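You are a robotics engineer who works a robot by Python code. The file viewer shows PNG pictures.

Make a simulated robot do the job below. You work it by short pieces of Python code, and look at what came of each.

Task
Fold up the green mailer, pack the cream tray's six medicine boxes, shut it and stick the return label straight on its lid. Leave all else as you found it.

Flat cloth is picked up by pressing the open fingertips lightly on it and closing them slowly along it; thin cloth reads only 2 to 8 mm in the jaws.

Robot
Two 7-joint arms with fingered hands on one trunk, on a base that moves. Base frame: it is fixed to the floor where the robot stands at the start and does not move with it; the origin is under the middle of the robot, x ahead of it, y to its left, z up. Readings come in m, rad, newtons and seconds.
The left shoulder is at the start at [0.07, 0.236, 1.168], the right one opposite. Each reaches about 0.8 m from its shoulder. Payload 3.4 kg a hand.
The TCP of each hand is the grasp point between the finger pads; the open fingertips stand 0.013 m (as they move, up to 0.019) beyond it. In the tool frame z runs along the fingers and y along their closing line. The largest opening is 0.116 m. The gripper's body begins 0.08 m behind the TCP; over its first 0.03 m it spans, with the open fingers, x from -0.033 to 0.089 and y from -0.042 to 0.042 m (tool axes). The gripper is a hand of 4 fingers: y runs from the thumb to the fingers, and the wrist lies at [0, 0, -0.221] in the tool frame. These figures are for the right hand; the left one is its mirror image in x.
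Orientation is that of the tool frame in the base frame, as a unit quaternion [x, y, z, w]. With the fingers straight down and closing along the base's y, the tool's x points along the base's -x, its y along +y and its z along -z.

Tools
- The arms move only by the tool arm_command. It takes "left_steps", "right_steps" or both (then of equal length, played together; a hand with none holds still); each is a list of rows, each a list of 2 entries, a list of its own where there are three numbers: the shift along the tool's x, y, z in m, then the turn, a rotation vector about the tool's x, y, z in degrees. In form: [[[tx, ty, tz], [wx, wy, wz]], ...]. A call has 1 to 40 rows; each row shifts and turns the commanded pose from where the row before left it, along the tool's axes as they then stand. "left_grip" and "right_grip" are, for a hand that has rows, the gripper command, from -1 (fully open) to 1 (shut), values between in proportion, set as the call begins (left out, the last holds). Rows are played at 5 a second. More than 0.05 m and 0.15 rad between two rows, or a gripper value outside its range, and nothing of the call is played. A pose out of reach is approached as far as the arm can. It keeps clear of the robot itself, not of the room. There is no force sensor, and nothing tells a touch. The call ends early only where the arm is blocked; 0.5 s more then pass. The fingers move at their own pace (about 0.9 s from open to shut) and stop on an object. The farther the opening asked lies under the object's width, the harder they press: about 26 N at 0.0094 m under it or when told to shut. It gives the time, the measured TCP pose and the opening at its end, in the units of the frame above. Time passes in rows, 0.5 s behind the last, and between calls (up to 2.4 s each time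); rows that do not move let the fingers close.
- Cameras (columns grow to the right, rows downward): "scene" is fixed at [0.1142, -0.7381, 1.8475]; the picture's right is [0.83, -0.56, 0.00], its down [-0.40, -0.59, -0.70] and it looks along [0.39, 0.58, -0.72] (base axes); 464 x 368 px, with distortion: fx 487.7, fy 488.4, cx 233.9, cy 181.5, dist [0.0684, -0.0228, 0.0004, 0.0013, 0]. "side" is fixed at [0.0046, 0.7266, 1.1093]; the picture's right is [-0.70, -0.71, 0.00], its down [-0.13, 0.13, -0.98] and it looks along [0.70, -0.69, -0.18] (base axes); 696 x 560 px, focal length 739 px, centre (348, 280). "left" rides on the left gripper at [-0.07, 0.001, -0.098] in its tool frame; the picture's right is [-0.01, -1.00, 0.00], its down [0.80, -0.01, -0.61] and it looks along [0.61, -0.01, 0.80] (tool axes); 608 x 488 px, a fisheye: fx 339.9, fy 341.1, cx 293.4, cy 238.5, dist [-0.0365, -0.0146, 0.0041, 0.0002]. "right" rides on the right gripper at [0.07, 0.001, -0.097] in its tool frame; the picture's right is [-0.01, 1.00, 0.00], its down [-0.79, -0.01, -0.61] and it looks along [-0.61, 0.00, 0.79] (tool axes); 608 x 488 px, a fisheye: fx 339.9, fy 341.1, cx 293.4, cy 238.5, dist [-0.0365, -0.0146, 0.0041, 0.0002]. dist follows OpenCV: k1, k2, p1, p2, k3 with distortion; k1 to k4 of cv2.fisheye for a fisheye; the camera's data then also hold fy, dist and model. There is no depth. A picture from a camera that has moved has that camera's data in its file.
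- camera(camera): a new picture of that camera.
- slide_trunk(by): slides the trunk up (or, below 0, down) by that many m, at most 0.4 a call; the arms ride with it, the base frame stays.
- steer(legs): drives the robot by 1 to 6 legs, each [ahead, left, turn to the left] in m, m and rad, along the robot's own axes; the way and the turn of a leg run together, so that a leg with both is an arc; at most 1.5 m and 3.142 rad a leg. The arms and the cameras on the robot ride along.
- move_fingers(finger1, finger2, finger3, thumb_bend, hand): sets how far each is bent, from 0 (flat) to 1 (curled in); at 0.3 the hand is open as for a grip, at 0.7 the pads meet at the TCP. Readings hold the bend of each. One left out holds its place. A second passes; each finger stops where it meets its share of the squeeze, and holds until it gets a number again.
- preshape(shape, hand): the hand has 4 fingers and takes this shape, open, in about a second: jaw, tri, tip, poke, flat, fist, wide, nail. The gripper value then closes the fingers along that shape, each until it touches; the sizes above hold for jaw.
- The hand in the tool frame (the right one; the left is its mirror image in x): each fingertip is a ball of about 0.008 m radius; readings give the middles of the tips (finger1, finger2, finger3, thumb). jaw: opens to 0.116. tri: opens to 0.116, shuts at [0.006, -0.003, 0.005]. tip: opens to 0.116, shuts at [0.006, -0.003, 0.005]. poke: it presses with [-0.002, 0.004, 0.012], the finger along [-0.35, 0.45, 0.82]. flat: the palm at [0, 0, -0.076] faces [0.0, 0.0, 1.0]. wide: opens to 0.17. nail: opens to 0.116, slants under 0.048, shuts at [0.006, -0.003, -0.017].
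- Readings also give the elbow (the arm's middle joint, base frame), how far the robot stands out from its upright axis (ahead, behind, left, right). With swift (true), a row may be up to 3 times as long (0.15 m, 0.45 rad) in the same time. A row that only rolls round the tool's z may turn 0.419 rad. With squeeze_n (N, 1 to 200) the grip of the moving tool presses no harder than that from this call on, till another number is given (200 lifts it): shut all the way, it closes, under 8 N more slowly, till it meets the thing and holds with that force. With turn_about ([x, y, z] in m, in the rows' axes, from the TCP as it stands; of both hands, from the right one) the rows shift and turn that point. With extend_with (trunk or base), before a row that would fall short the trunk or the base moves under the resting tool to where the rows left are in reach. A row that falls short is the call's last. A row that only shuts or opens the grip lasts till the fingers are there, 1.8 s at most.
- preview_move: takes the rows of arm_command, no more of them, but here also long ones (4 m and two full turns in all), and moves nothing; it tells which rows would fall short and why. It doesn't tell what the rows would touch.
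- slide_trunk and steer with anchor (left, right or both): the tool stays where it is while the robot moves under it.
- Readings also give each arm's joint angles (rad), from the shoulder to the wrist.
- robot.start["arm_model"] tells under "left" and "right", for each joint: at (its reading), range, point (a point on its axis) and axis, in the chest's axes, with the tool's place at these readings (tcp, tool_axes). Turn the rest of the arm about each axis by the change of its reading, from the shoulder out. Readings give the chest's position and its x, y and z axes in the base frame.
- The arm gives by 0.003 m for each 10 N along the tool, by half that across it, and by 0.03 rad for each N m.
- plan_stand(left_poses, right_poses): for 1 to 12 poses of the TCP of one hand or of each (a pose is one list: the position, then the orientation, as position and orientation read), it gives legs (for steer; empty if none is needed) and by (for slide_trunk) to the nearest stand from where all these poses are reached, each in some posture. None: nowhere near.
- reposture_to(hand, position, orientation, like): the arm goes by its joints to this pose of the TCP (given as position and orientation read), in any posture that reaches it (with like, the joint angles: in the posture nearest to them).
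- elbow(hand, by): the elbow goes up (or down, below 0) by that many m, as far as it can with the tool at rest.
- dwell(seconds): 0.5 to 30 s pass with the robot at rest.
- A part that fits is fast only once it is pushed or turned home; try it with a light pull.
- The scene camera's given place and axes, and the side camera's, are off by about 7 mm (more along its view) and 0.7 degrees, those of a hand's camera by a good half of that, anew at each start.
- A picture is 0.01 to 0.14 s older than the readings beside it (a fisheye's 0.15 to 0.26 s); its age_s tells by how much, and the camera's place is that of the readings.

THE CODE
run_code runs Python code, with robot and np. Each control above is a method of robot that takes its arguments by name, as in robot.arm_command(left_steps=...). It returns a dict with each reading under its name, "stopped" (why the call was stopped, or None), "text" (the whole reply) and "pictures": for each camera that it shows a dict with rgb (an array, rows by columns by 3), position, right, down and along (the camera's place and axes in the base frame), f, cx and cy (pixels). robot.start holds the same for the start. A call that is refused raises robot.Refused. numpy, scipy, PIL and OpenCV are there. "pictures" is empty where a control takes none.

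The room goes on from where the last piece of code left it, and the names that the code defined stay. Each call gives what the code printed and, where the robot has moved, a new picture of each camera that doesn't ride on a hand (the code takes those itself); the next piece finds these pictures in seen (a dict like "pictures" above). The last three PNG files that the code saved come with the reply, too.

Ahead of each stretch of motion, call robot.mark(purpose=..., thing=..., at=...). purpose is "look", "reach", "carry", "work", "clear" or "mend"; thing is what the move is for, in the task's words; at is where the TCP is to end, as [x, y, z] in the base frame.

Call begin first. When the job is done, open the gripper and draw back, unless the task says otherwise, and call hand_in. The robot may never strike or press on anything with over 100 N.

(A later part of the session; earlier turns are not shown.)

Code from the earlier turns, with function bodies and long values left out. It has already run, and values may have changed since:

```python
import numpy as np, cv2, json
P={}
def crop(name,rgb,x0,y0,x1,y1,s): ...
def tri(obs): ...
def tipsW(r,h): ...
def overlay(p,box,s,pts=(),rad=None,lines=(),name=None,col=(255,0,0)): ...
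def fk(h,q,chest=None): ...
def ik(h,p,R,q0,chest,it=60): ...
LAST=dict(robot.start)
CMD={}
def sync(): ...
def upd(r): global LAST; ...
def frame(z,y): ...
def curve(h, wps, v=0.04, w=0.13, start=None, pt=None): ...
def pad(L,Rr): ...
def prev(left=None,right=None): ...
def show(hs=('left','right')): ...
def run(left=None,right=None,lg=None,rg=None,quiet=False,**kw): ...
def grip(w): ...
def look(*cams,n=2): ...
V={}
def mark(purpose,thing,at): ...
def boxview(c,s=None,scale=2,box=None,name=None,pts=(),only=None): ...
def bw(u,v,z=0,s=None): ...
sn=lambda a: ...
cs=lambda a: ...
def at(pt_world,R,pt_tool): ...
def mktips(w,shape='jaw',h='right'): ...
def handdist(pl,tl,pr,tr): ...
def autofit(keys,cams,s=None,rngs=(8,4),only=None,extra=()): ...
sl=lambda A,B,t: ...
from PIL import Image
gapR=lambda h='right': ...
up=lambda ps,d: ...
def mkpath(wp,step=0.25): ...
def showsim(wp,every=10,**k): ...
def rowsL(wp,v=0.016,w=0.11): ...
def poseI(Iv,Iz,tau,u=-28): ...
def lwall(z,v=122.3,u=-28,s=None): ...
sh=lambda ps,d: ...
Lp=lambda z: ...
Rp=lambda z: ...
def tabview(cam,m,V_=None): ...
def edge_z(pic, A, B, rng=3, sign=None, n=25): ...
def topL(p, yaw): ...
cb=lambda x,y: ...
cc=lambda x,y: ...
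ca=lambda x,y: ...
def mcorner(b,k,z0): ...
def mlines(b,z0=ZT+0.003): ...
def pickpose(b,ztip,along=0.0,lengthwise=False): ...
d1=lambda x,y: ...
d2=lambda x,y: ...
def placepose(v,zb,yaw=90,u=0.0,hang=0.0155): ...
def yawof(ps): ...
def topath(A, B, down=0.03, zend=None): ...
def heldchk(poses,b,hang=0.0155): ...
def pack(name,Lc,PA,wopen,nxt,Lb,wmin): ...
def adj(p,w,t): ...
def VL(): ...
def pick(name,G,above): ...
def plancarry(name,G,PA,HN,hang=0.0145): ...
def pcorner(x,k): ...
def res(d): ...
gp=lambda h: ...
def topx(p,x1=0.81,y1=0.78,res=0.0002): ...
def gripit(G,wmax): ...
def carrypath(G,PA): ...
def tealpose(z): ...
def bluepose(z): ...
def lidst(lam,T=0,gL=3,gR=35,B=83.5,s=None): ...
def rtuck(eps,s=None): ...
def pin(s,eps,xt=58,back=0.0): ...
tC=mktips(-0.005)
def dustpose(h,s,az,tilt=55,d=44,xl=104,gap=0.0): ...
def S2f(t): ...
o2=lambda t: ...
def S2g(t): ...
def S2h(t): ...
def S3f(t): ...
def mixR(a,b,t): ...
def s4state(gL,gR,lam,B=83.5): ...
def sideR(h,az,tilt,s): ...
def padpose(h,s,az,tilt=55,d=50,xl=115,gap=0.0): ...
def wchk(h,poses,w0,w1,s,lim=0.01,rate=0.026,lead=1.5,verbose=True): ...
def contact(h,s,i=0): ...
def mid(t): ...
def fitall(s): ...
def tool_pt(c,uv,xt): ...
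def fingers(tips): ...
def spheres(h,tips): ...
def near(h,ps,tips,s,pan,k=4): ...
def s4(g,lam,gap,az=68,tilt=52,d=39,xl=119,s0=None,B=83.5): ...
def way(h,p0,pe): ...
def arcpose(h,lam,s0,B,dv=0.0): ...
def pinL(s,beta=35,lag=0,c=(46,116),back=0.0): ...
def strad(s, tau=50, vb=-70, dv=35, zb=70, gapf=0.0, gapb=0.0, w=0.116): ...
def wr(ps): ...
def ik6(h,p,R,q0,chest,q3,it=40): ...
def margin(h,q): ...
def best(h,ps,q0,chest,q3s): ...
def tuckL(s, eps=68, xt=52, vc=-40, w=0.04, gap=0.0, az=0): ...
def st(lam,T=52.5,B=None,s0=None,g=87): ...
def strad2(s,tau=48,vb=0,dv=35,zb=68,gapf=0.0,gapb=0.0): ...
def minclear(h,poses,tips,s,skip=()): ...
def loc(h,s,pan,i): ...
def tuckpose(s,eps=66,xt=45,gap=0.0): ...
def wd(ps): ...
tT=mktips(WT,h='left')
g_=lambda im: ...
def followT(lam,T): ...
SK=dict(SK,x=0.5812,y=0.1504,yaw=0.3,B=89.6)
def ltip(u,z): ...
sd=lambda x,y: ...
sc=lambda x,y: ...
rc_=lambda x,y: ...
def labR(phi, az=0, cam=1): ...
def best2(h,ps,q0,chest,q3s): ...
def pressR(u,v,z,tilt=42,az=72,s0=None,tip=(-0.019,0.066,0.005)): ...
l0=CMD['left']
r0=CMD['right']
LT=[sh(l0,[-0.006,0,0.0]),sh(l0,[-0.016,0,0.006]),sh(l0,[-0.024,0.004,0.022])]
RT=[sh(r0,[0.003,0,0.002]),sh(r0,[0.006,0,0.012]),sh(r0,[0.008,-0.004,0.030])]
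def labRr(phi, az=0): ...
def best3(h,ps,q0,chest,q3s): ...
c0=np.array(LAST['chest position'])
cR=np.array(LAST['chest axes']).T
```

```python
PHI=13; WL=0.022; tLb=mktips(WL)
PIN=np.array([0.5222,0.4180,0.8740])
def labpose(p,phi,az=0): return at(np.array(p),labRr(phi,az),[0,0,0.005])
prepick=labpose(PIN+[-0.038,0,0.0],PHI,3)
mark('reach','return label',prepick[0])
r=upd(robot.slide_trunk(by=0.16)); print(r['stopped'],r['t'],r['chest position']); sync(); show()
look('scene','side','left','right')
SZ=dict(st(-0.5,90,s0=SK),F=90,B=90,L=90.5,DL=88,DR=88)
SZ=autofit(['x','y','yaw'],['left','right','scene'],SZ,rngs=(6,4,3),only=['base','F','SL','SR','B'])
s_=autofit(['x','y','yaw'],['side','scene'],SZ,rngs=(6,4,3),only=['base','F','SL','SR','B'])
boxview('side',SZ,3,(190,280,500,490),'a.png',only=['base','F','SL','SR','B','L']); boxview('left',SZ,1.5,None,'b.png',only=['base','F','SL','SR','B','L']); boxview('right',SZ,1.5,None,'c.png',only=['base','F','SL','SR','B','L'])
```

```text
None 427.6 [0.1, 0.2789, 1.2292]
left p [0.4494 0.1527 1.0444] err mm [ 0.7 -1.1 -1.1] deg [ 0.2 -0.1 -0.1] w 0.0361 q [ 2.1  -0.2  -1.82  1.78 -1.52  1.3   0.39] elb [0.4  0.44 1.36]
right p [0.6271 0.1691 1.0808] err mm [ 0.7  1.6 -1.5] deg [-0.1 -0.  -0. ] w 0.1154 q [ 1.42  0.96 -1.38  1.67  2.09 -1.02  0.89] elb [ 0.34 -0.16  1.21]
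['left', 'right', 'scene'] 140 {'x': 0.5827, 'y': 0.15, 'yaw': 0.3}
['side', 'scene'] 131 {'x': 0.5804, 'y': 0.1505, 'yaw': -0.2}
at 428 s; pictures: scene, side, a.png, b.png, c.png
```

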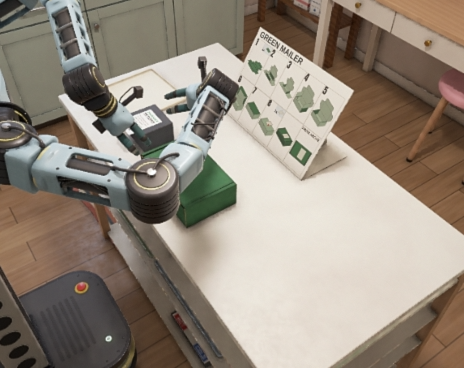

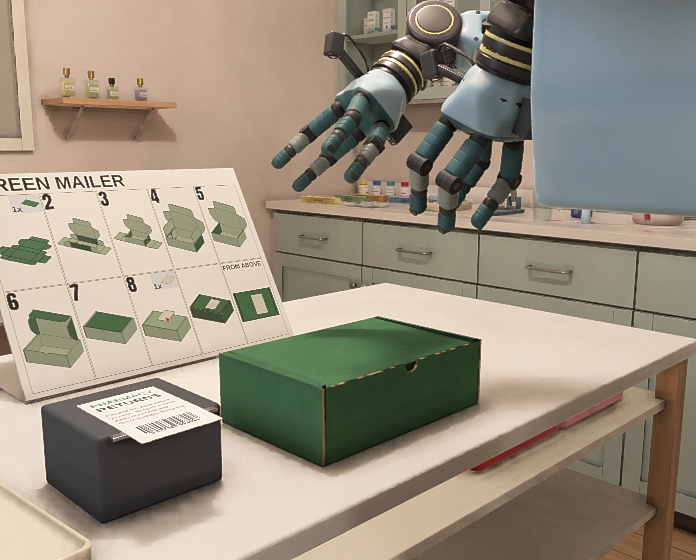

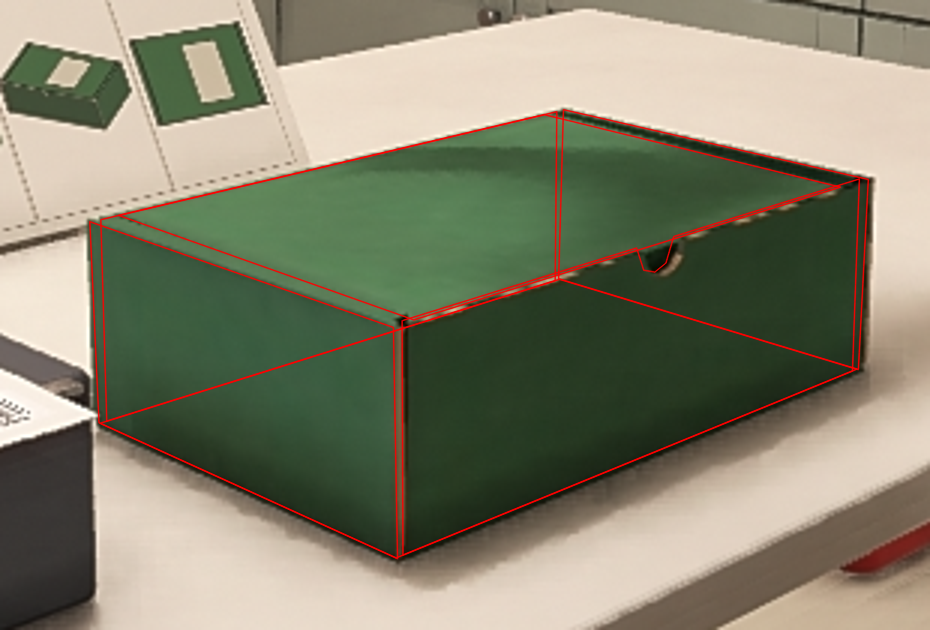

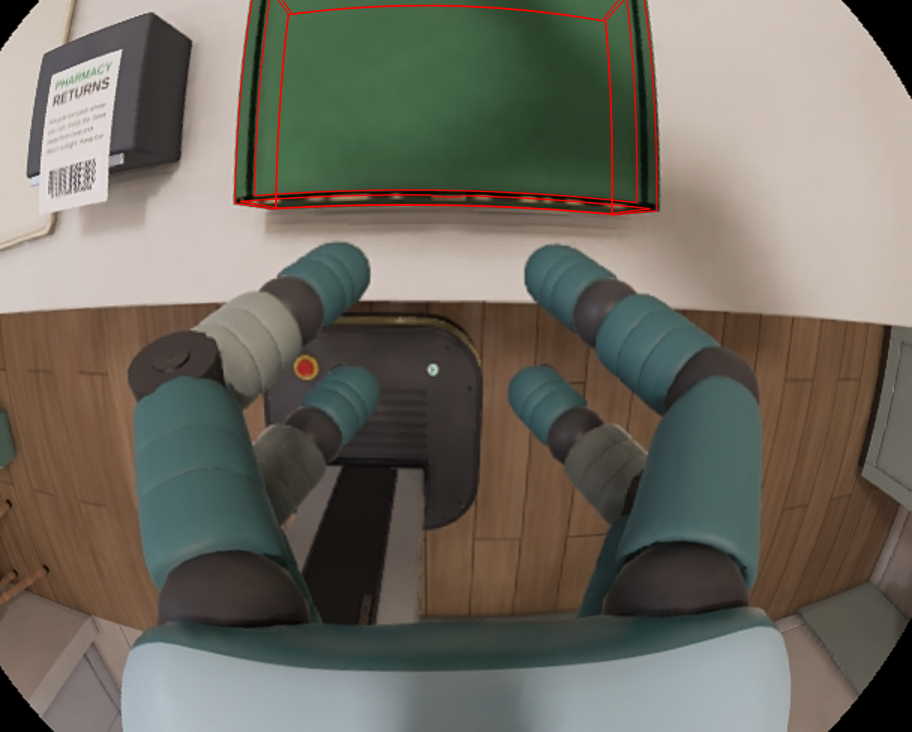

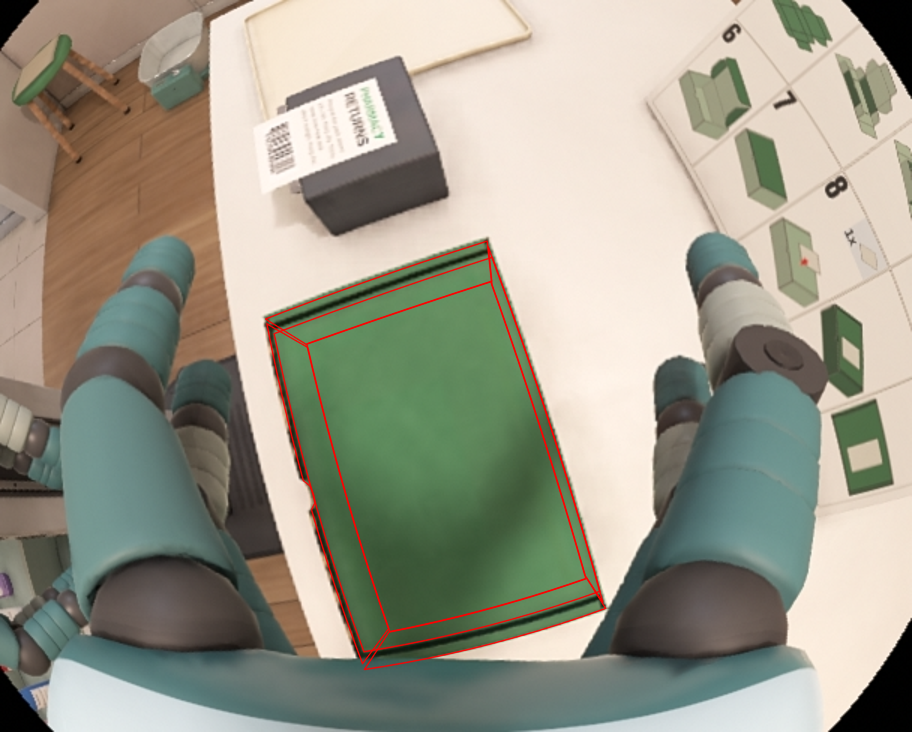

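```python
SZ=dict(SZ,x=0.5815,y=0.1502,yaw=0.2); BX=SZ
l0=CMD['left']; r0=CMD['right']
def pressL(eps=66,az=0): dd=np.array([cs(az),-sn(az),0]); return frame(dd*cs(eps)-np.array([0,0,sn(eps)]),np.array([sn(az),cs(az),0]))
RLp=pressL(64,20)
park=(np.array([0.640,0.255,1.050]),RLp)
l5=curve('left',[(np.array([0.480,0.250,1.085]),sl(l0[1],RLp,0.4)),(np.array([0.570,0.295,1.085]),sl(l0[1],RLp,0.8)),park],v=0.04,w=0.13)
r5=curve('right',[(np.array([0.610,0.150,1.020]),sl(r0[1],prepick[1],0.33)),(np.array([0.550,0.215,0.965]),sl(r0[1],prepick[1],0.66)),(np.array([0.478,0.335,0.912]),sl(r0[1],prepick[1],0.92)),(prepick[0]+[-0.008,-0.015,0.003],sl(r0[1],prepick[1],0.99)),prepick],v=0.04,w=0.13)
L_,R_=pad(l5,r5); print(len(l5),len(r5))
chest=(np.array(LAST['chest position']),np.array(LAST['chest axes']).T)
def segd(a,b,c,d):
    A=np.linspace(a,b,12);B=np.linspace(c,d,12); return np.linalg.norm(A[:,None]-B[None],axis=2).min()
qL=np.array(LAST['left_joint angles']); qR=np.array(LAST['right_joint angles'])
for i,(a_,b_) in enumerate(zip(L_,R_)):
    qL,eL=ik('left',*a_,qL,chest); qR,eR=ik('right',*b_,qR,chest); JL=fk('left',qL,chest)[2]; JR=fk('right',qR,chest)[2]
    w=max(WL,0.116-0.024*i)
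    print(i,handdist(a_,tT,b_,mktips(w))[0],round(segd(JL[3][0],JL[5][0],JR[3][0],JR[5][0]),3),round(segd(a_[0],JL[5][0],JR[3][0],JR[5][0]),3),minclear('right',[b_],mktips(w),SZ),np.round(qR,1),round(eR,4),round(eL,4))
prev(l5,r5+[labpose(PIN+[-0.018,0,0],PHI,3),labpose(PIN,PHI,3)])
```

```text
8 15
0 69 0.281 0.255 [161.5] [ 1.4  1.  -1.4  1.8  2.  -0.9  0.9] 0.0 0.0
1 64 0.292 0.253 [142.3] [ 1.4  1.1 -1.5  1.9  1.8 -0.9  1. ] 0.0 0.0
2 66 0.295 0.252 [123.9] [ 1.4  1.1 -1.5  2.   1.6 -0.8  1.1] 0.0001 0.0
3 66 0.292 0.25 [109.7] [ 1.4  1.1 -1.6  2.1  1.4 -0.7  1.2] 0.0001 0.0
4 45 0.289 0.249 [99.2] [ 1.4  1.1 -1.6  2.2  1.1 -0.7  1.4] 0.0001 0.0
5 37 0.281 0.246 [85.9] [ 1.4  1.1 -1.6  2.3  0.7 -0.8  1.6] 0.0 0.0
6 44 0.265 0.24 [73.4] [ 1.3  1.  -1.7  2.3  0.4 -1.   1.8] 0.0 0.0
7 31 0.26 0.245 [59.0] [ 1.2  0.9 -1.7  2.3  0.2 -1.2  1.9] 0.0 0.0
8 56 0.28 0.264 [41.7] [ 1.1  0.7 -1.8  2.3 -0.  -1.4  1.9] 0.0001 0.0
9 88 0.307 0.291 [31.0] [ 1.1  0.6 -1.8  2.3 -0.2 -1.5  1.9] 0.0001 0.0
10 117 0.329 0.31 [22.9] [ 1.   0.4 -1.9  2.2 -0.3 -1.7  1.9] 0.0001 0.0
11 150 0.341 0.316 [26.9] [ 0.9  0.2 -2.   2.  -0.4 -1.8  1.9] 0.0001 0.0
12 177 0.345 0.316 [52.0] [ 0.9  0.  -2.   1.8 -0.4 -1.8  1.9] 0.0001 0.0
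13 200 0.347 0.316 [39.8] [ 0.8 -0.1 -2.   1.6 -0.5 -1.8  1.9] 0.0 0.0
14 214 0.342 0.315 [28.8] [ 0.8 -0.2 -2.   1.4 -0.5 -1.8  1.9] 0.0 0.0
every row is in reach
at 428 s; pictures: scene, side
```

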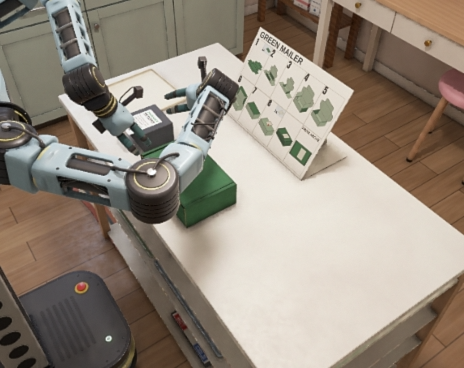

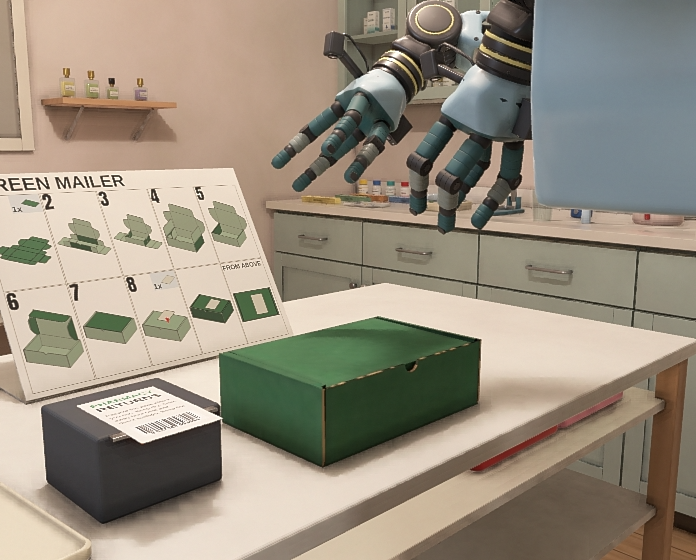

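```python
park=(np.array([0.645,0.265,1.075]),RLp)
l5=curve('left',[(np.array([0.480,0.255,1.110]),sl(l0[1],RLp,0.4)),(np.array([0.570,0.300,1.120]),sl(l0[1],RLp,0.8)),park],v=0.04,w=0.13)
L_,R_=pad(l5,r5)
hd=[handdist(a_,tT,b_,mktips(max(WL,0.116-0.024*i)))[0] for i,(a_,b_) in enumerate(zip(L_,R_))]; print(hd)
if min(hd)>45 and prev(l5,r5):
    mark('reach','return label',prepick[0])
    run(l5,r5,rg=grip(WL))
    look('scene','side','left','right')
    LC=np.array([[0.625,0.4575,0.874],[0.625,0.3804,0.874],[0.5107,0.3798,0.874],[0.5107,0.4569,0.874]])
    overlay(V['right'],(0,0,608,488),2,lines=[np.vstack([LC,LC[:1]])],name='b.png')
    overlay(V['side'],(30,330,400,540),2.6,lines=[np.vstack([LC,LC[:1]])],pts=list(tipsW(LAST,'right')),rad=0.008,name='a.png')
```

```text
[69, 65, 72, 71, 53, 49, 53, 70, 76, 106, 134, 163, 191, 214, 228]
every row is in reach
t 432.0
left p [0.6441 0.2651 1.0747] err mm [-0.9  0.1 -0.3] deg [-0.3  0.1  0.2] w 0.0361 q [ 1.96  0.3  -1.88  1.6  -1.58  1.1  -0.58] elb [0.42 0.57 1.32]
right p [0.48   0.4175 0.8747] err mm [ 0.7 -0.2 -0.4] deg [-0.   0.   0.2] w 0.021 q [ 0.71 -0.2  -1.98  1.38 -0.54 -1.75  1.88] elb [0.33 0.12 1.02]
at 432 s; pictures: scene, side, b.png, a.png
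```

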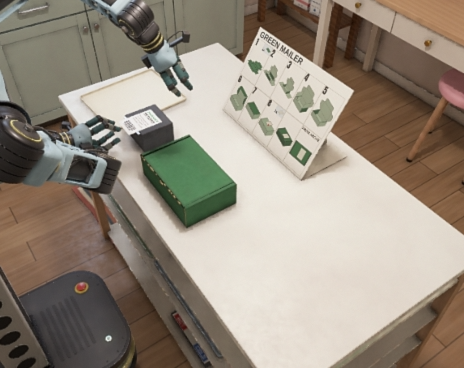

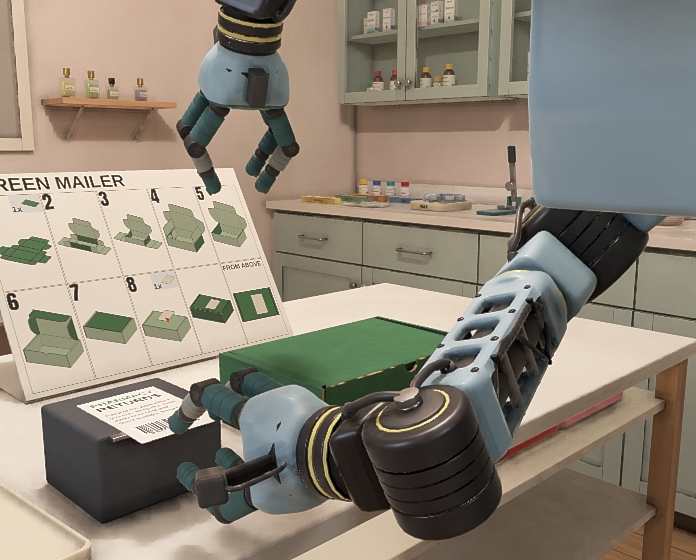

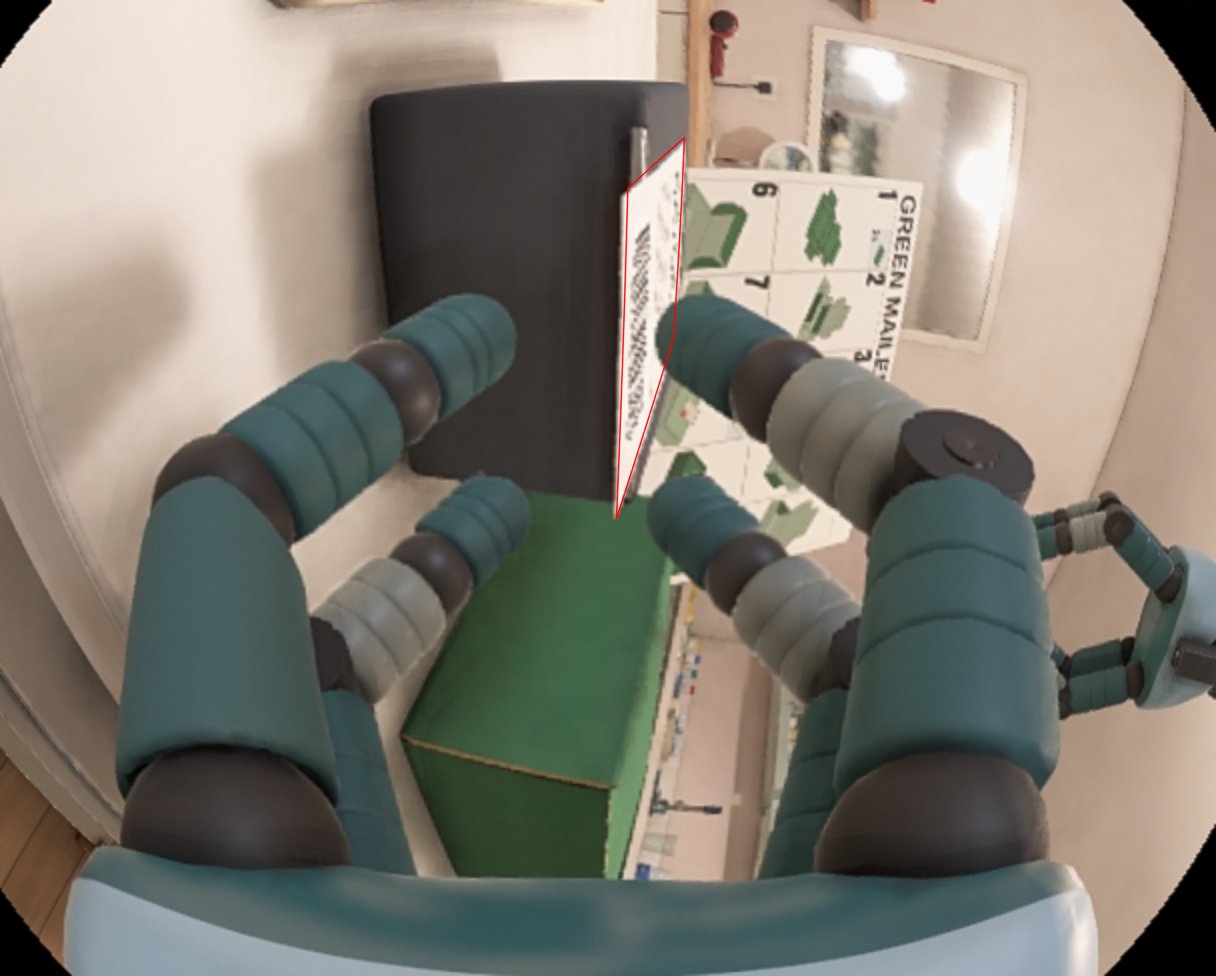

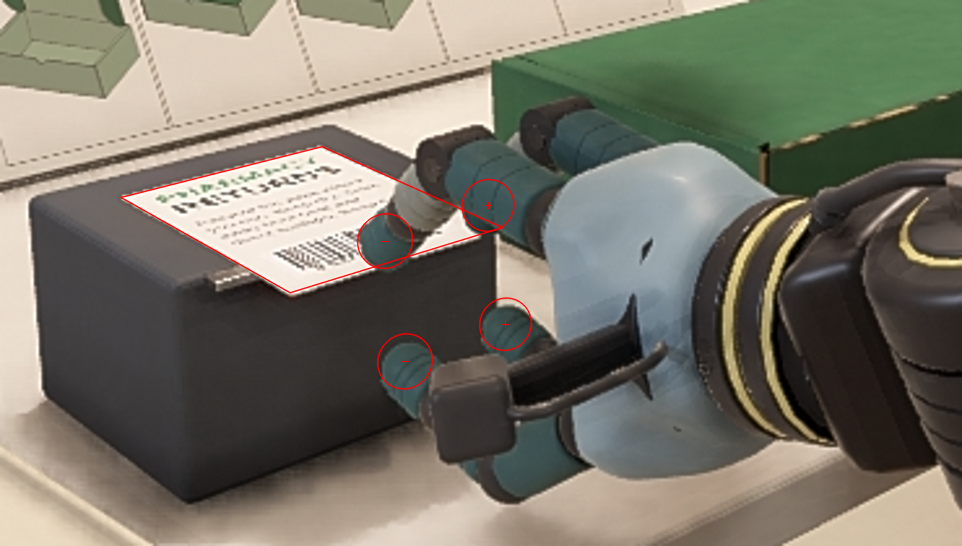

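```python
PIN=np.array([0.5220,0.4182,0.8736]); pk=labpose(PIN,PHI,3)
A_=[labpose(PIN+[-0.020,0,0],PHI,3),labpose(PIN+[-0.006,0,0],PHI,3),pk]
mark('reach','return label',pk[0])
run(None,A_,quiet=True)
run(None,[pk]*7,rg=1,squeeze_n=15)
print(gapR('right'),np.round(np.array(LAST['right_fingertips'])*1000,1).tolist())
look('scene','side','right')
overlay(V['right'],(0,0,608,488),2,lines=[np.vstack([LC,LC[:1]])],name='b.png')
overlay(V['side'],(30,350,330,540),3.4,lines=[np.vstack([LC,LC[:1]])],name='a.png')
```

```text
t 435.3
right p [0.5166 0.4176 0.8755] err mm [-0.5 -0.3  0.8] deg [ 0.1 -0.2 -0. ] w 0.0 q [ 0.75 -0.19 -1.92  1.32 -0.52 -1.65  1.88] elb [0.34 0.12 1.03]
10.5 [[19.3, 5.9, 4.4], [-18.5, 5.1, 4.5], [-19.0, -5.3, 3.5], [19.2, -4.7, 2.8]]
at 435 s; pictures: scene, side, b.png, a.png
```

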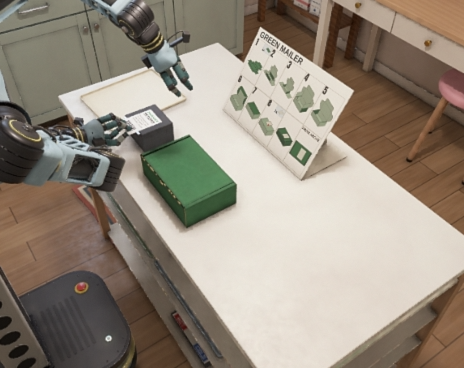

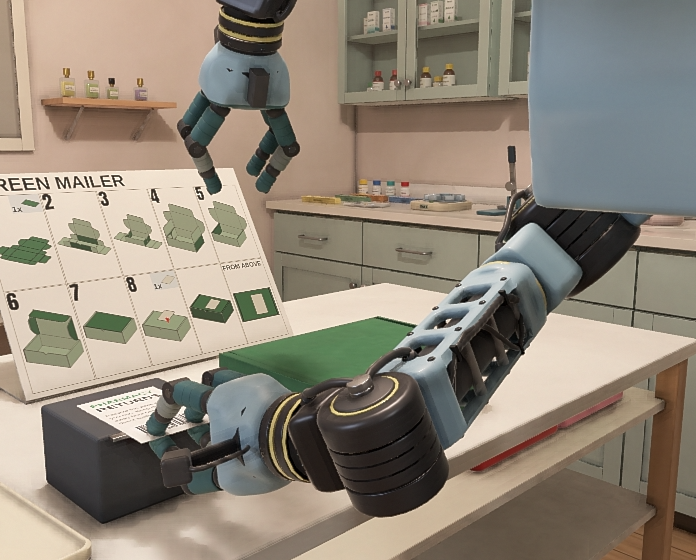

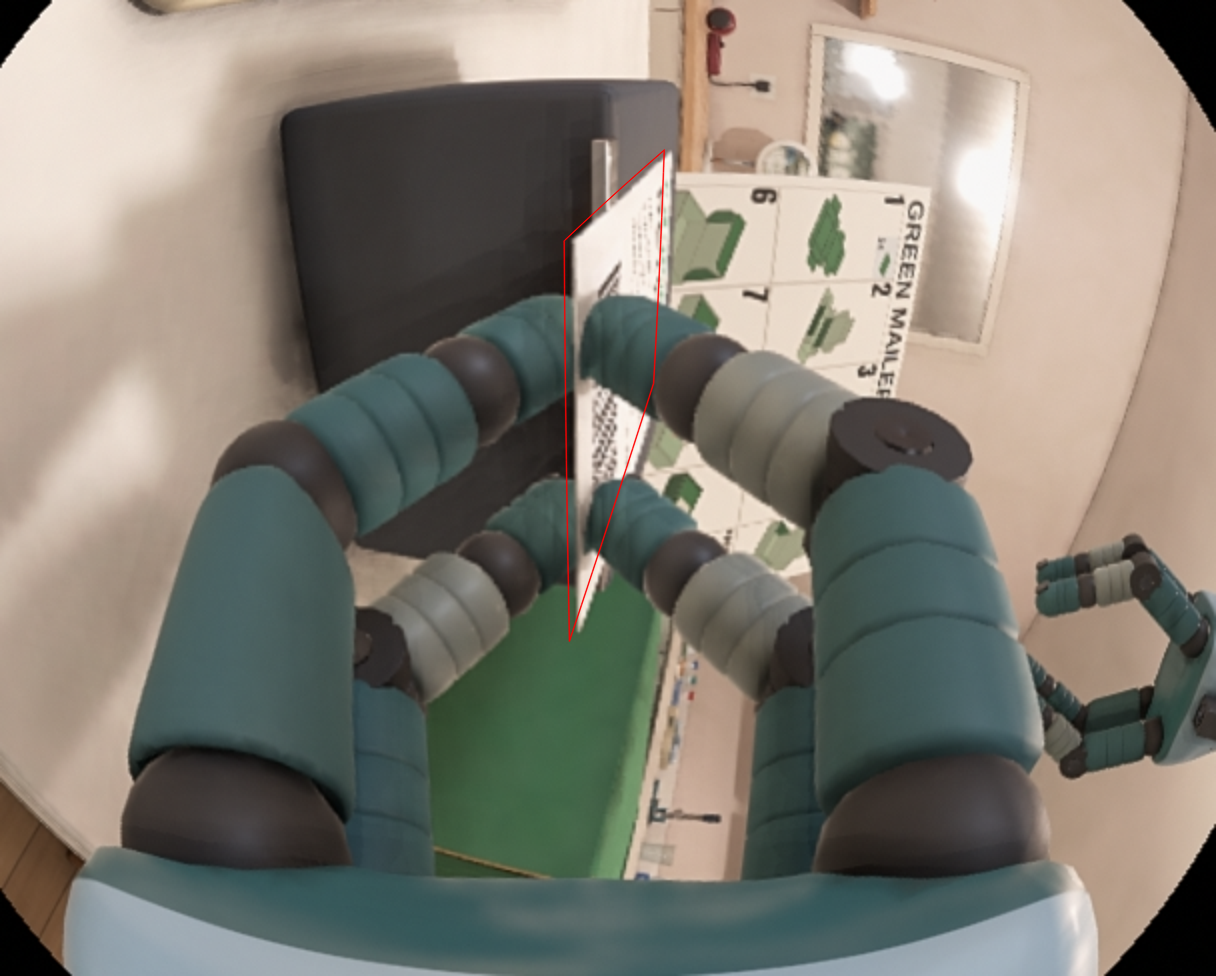

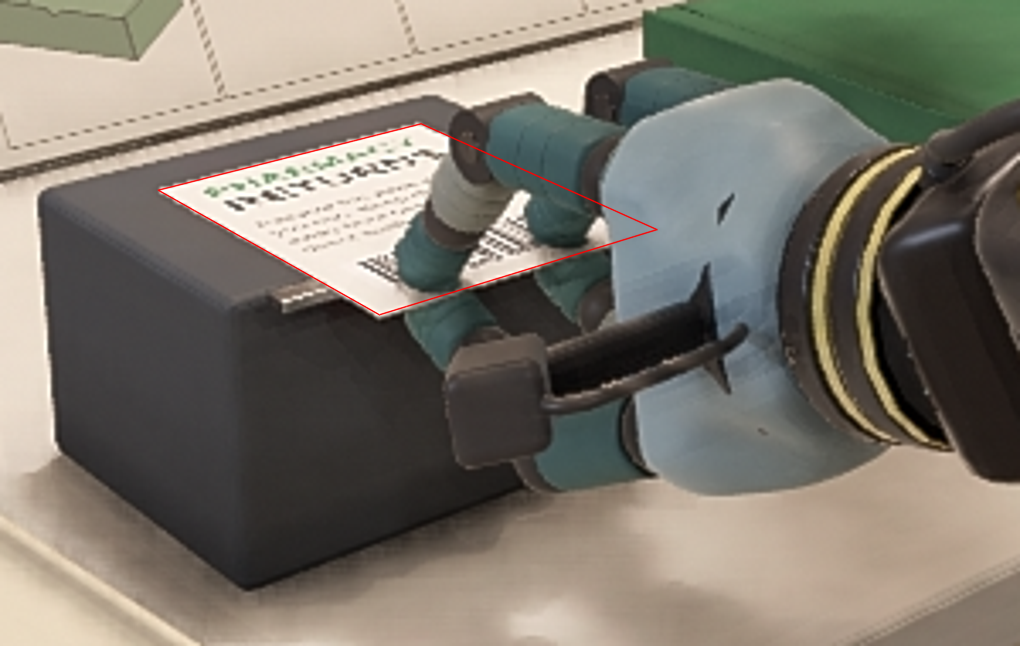

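```python
FAR=np.array([0.625,PIN[1],PIN[2]]); LL=FAR[0]-PIN[0]
def peel(a,phi,dz=0): return labpose(FAR+[-LL*cs(a),0,LL*sn(a)+dz],phi,3)
A_=[peel(2.5,13),peel(7,14),peel(13,16),peel(18,19,0.004),peel(22,22,0.014)]
if prev(None,A_):
    mark('carry','return label',A_[-1][0])
    run(None,A_)
    print(gapR('right'))
    look('scene','side','right')
    Image.fromarray(P['right']['rgb']).resize((1216,976)).save('b.png'); crop('a.png',P['side']['rgb'],30,320,330,540,3.4) if False else overlay(V['side'],(30,320,330,540),3.4,lines=[np.vstack([LC,LC[:1]])],name='a.png')
```

```text
every row is in reach
t 436.9
right p [0.5252 0.418  0.9293] err mm [0.3 0.  1.2] deg [-0.3  0.1  0.2] w 0.0 q [ 0.84 -0.13 -1.76  1.57 -0.33 -1.7   1.68] elb [0.36 0.1  1.05]
10.5
at 437 s; pictures: scene, side, b.png, a.png
```

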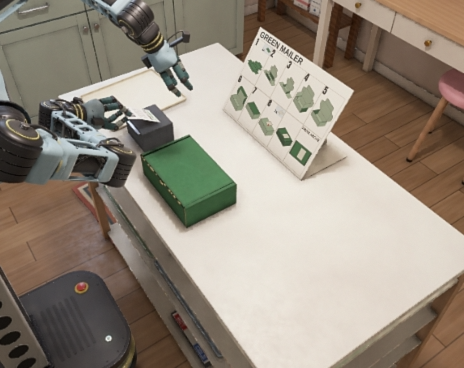

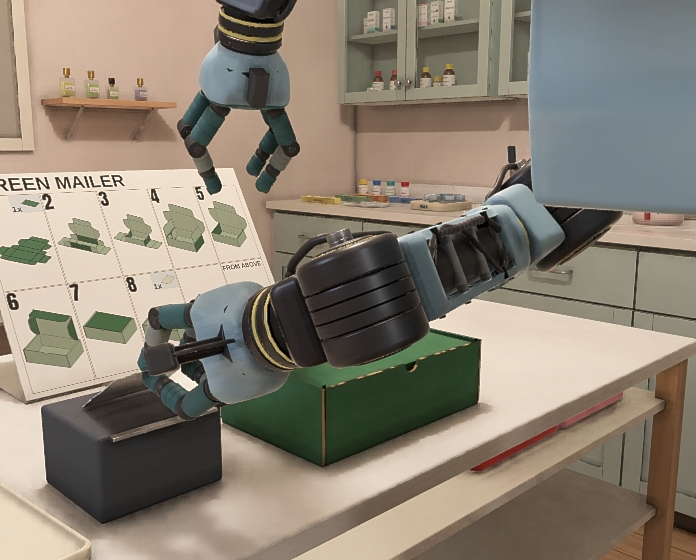

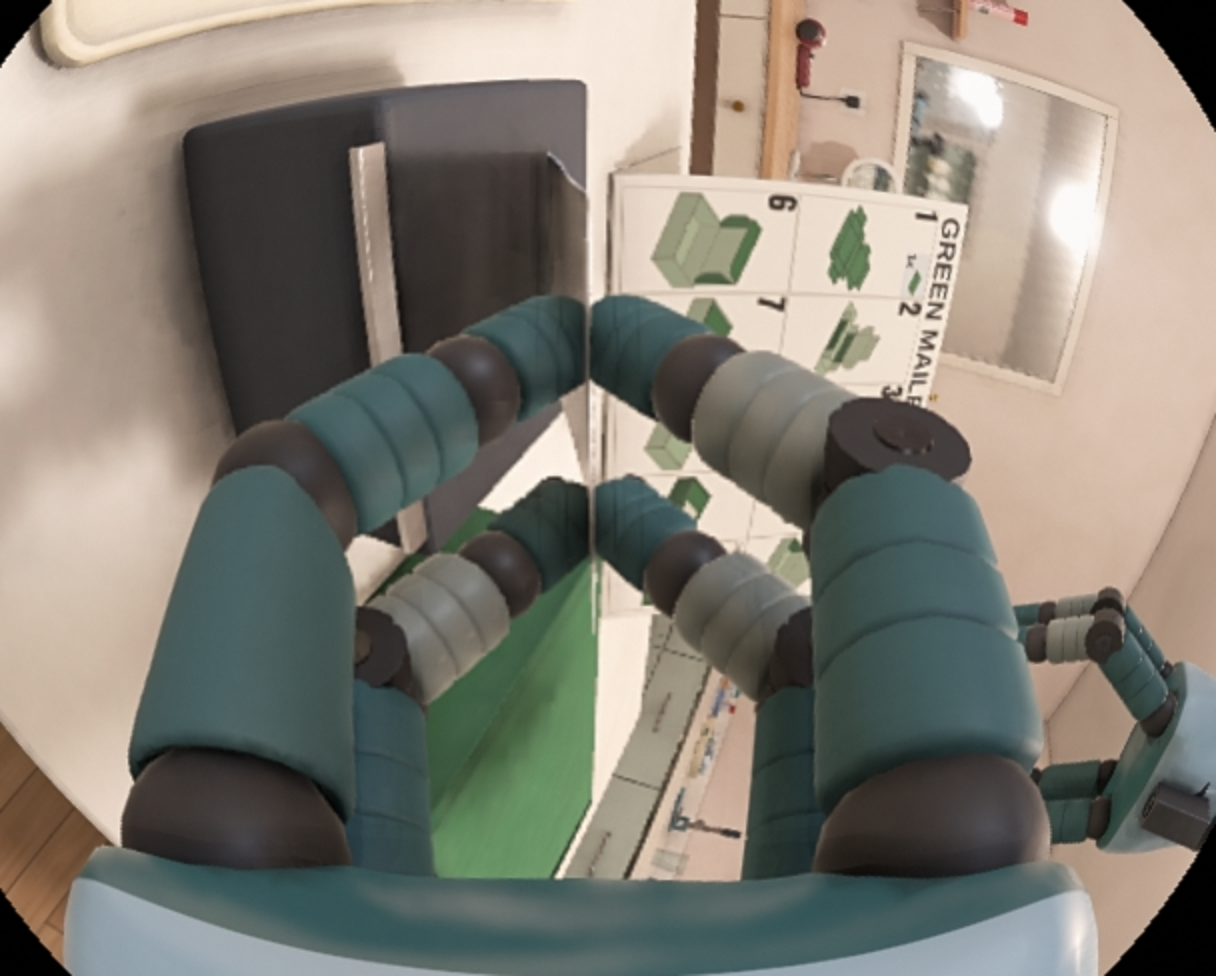

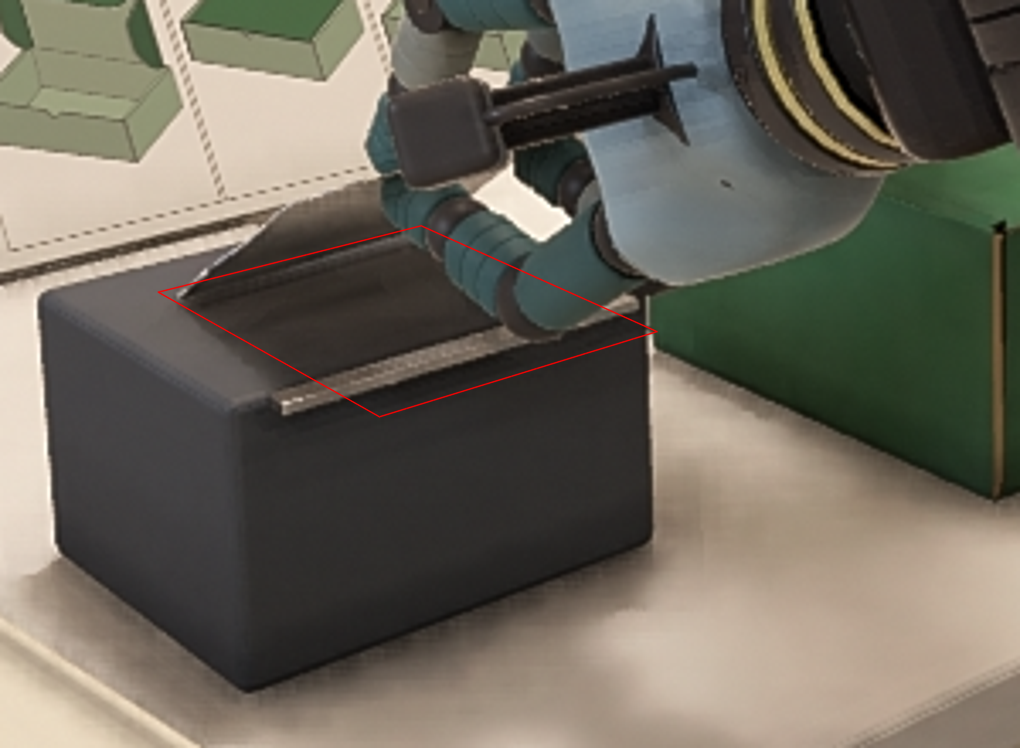

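```python
look('side','scene','right',n=6)
crop('a.png',g_(P['side']['rgb']),60,350,180,430,9); crop('b.png',g_(P['right']['rgb']),255,60,325,170,9); crop('c.png',P['scene']['rgb'],105,95,180,150,13)
```

```text
at 437 s; pictures: a.png, b.png, c.png
```

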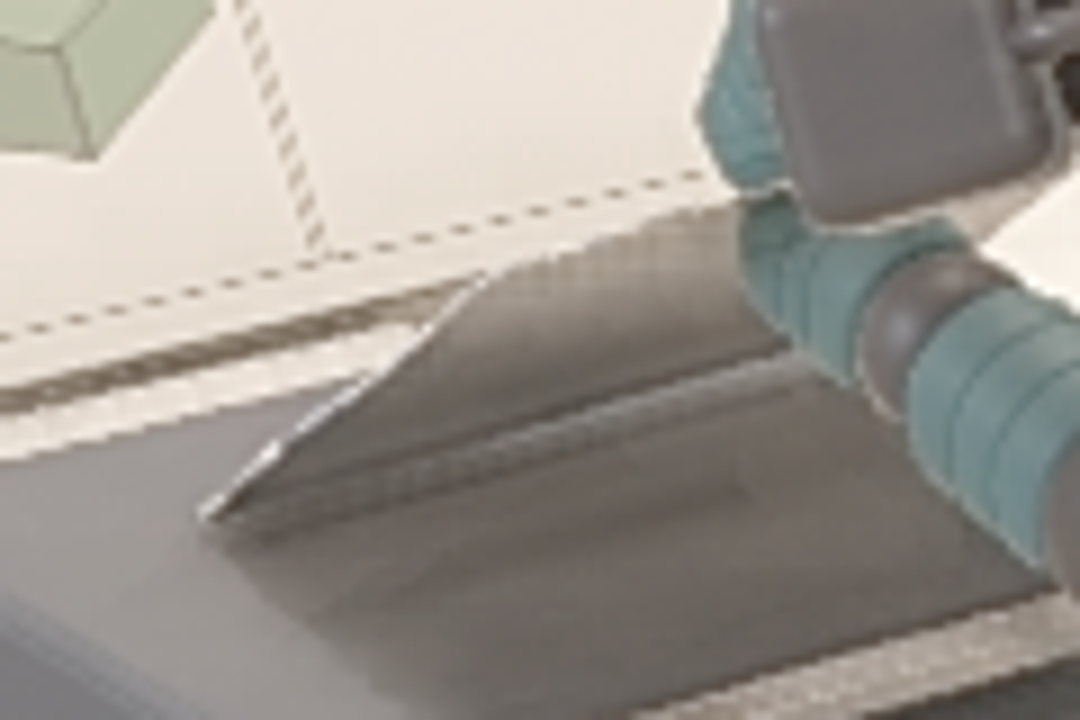

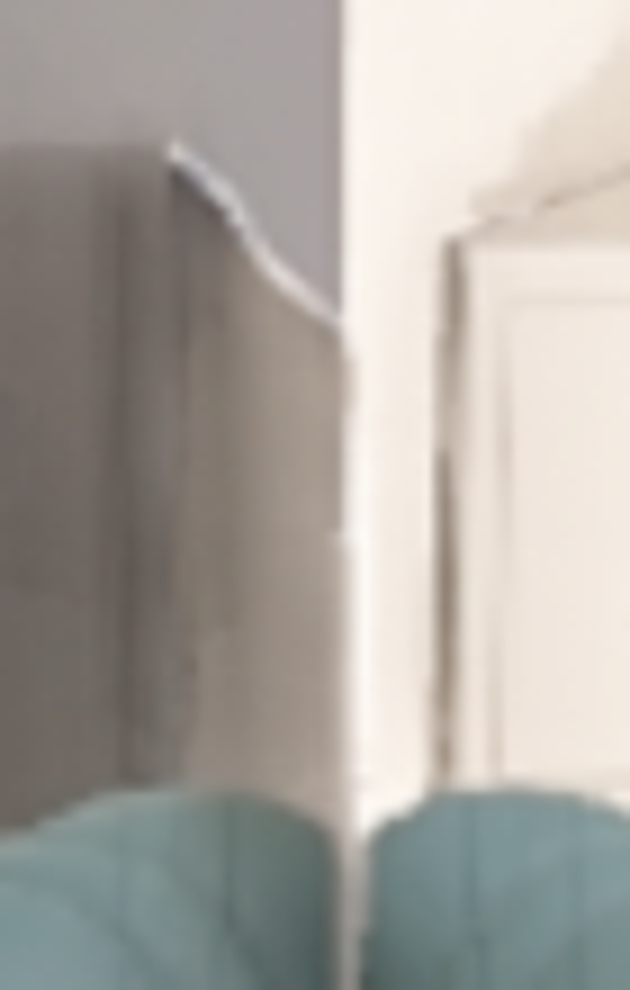

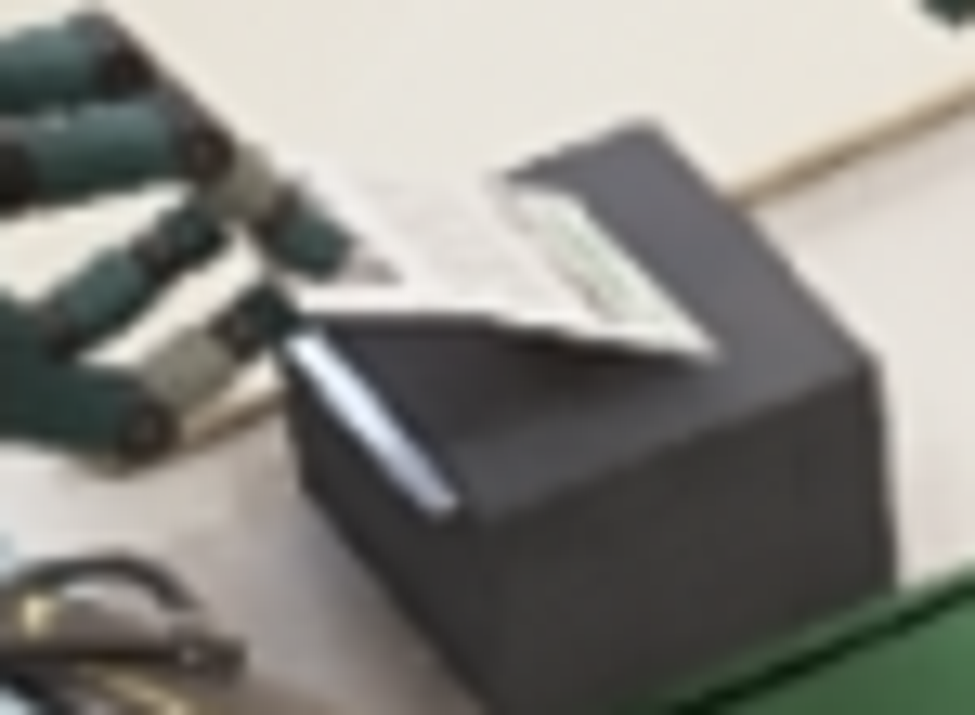

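```python
sd9=lambda x,y:np.array([(x+.5)/9+60-.5,(y+.5)/9+350-.5]); rc9=lambda x,y:np.array([(x+.5)/9+255-.5,(y+.5)/9+60-.5])
print('far left',tri([(V['side'],sd9(203,518)),(V['right'],rc9(172,148))])); print('bend left',tri([(V['side'],sd9(488,272)),(V['right'],rc9(345,325))]))
UC,VC=-2.0,-17.0
tgt=bw(UC/1000,VC/1000,0.080,SZ); print(tgt)
AZ=3+SZ['yaw']-0.15
over=labpose([tgt[0]-0.034,tgt[1],0.968],22,AZ)
r0=CMD['right']
r6=curve('right',[(r0[0]+[0.002,-0.010,0.030],r0[1]),(np.array([0.535,0.330,0.975]),over[1]),(over[0]+[0,0.04,0.005],over[1]),over],v=0.036,w=0.13)
print(len(r6),[handdist(CMD['left'],tT,p,tC)[0] for p in r6],minclear('right',r6,tC,SZ))
if prev(None,r6):
    mark('carry','return label',over[0])
    run(None,r6); print(gapR('right'))
    look('scene','side','right','left',n=4)
    crop('a.png',g_(P['side']['rgb']),250,220,470,390,4.5); Image.fromarray(P['left']['rgb']).resize((1216,976)).save('b.png'); Image.fromarray(P['right']['rgb']).resize((1216,976)).save('c.png')
```

```text
far left (array([0.6208, 0.4542, 0.8733]), [array([-0.3, -0.6]), array([-1. ,  0.3])])
bend left (array([0.5514, 0.4565, 0.9149]), [array([0.2, 0.4]), array([ 0.9, -0.1])])
[0.5796 0.1332 0.878 ]
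9 [140, 121, 109, 95, 84, 83, 84, 92, 112] [65.2, 73.3, 74.6, 63.8, 62.8, 62.8, 62.8, 62.5, 57.8]
every row is in reach
t 440.0
right p [0.5416 0.1339 0.9698] err mm [ 0.7  1.  -0.1] deg [-0.   0.2  0.2] w 0.0 q [ 0.98  1.   -1.78  2.43 -0.39 -1.43  1.71] elb [ 0.3  -0.17  1.13]
10.5
at 440 s; pictures: scene, side, a.png, b.png, c.png
```

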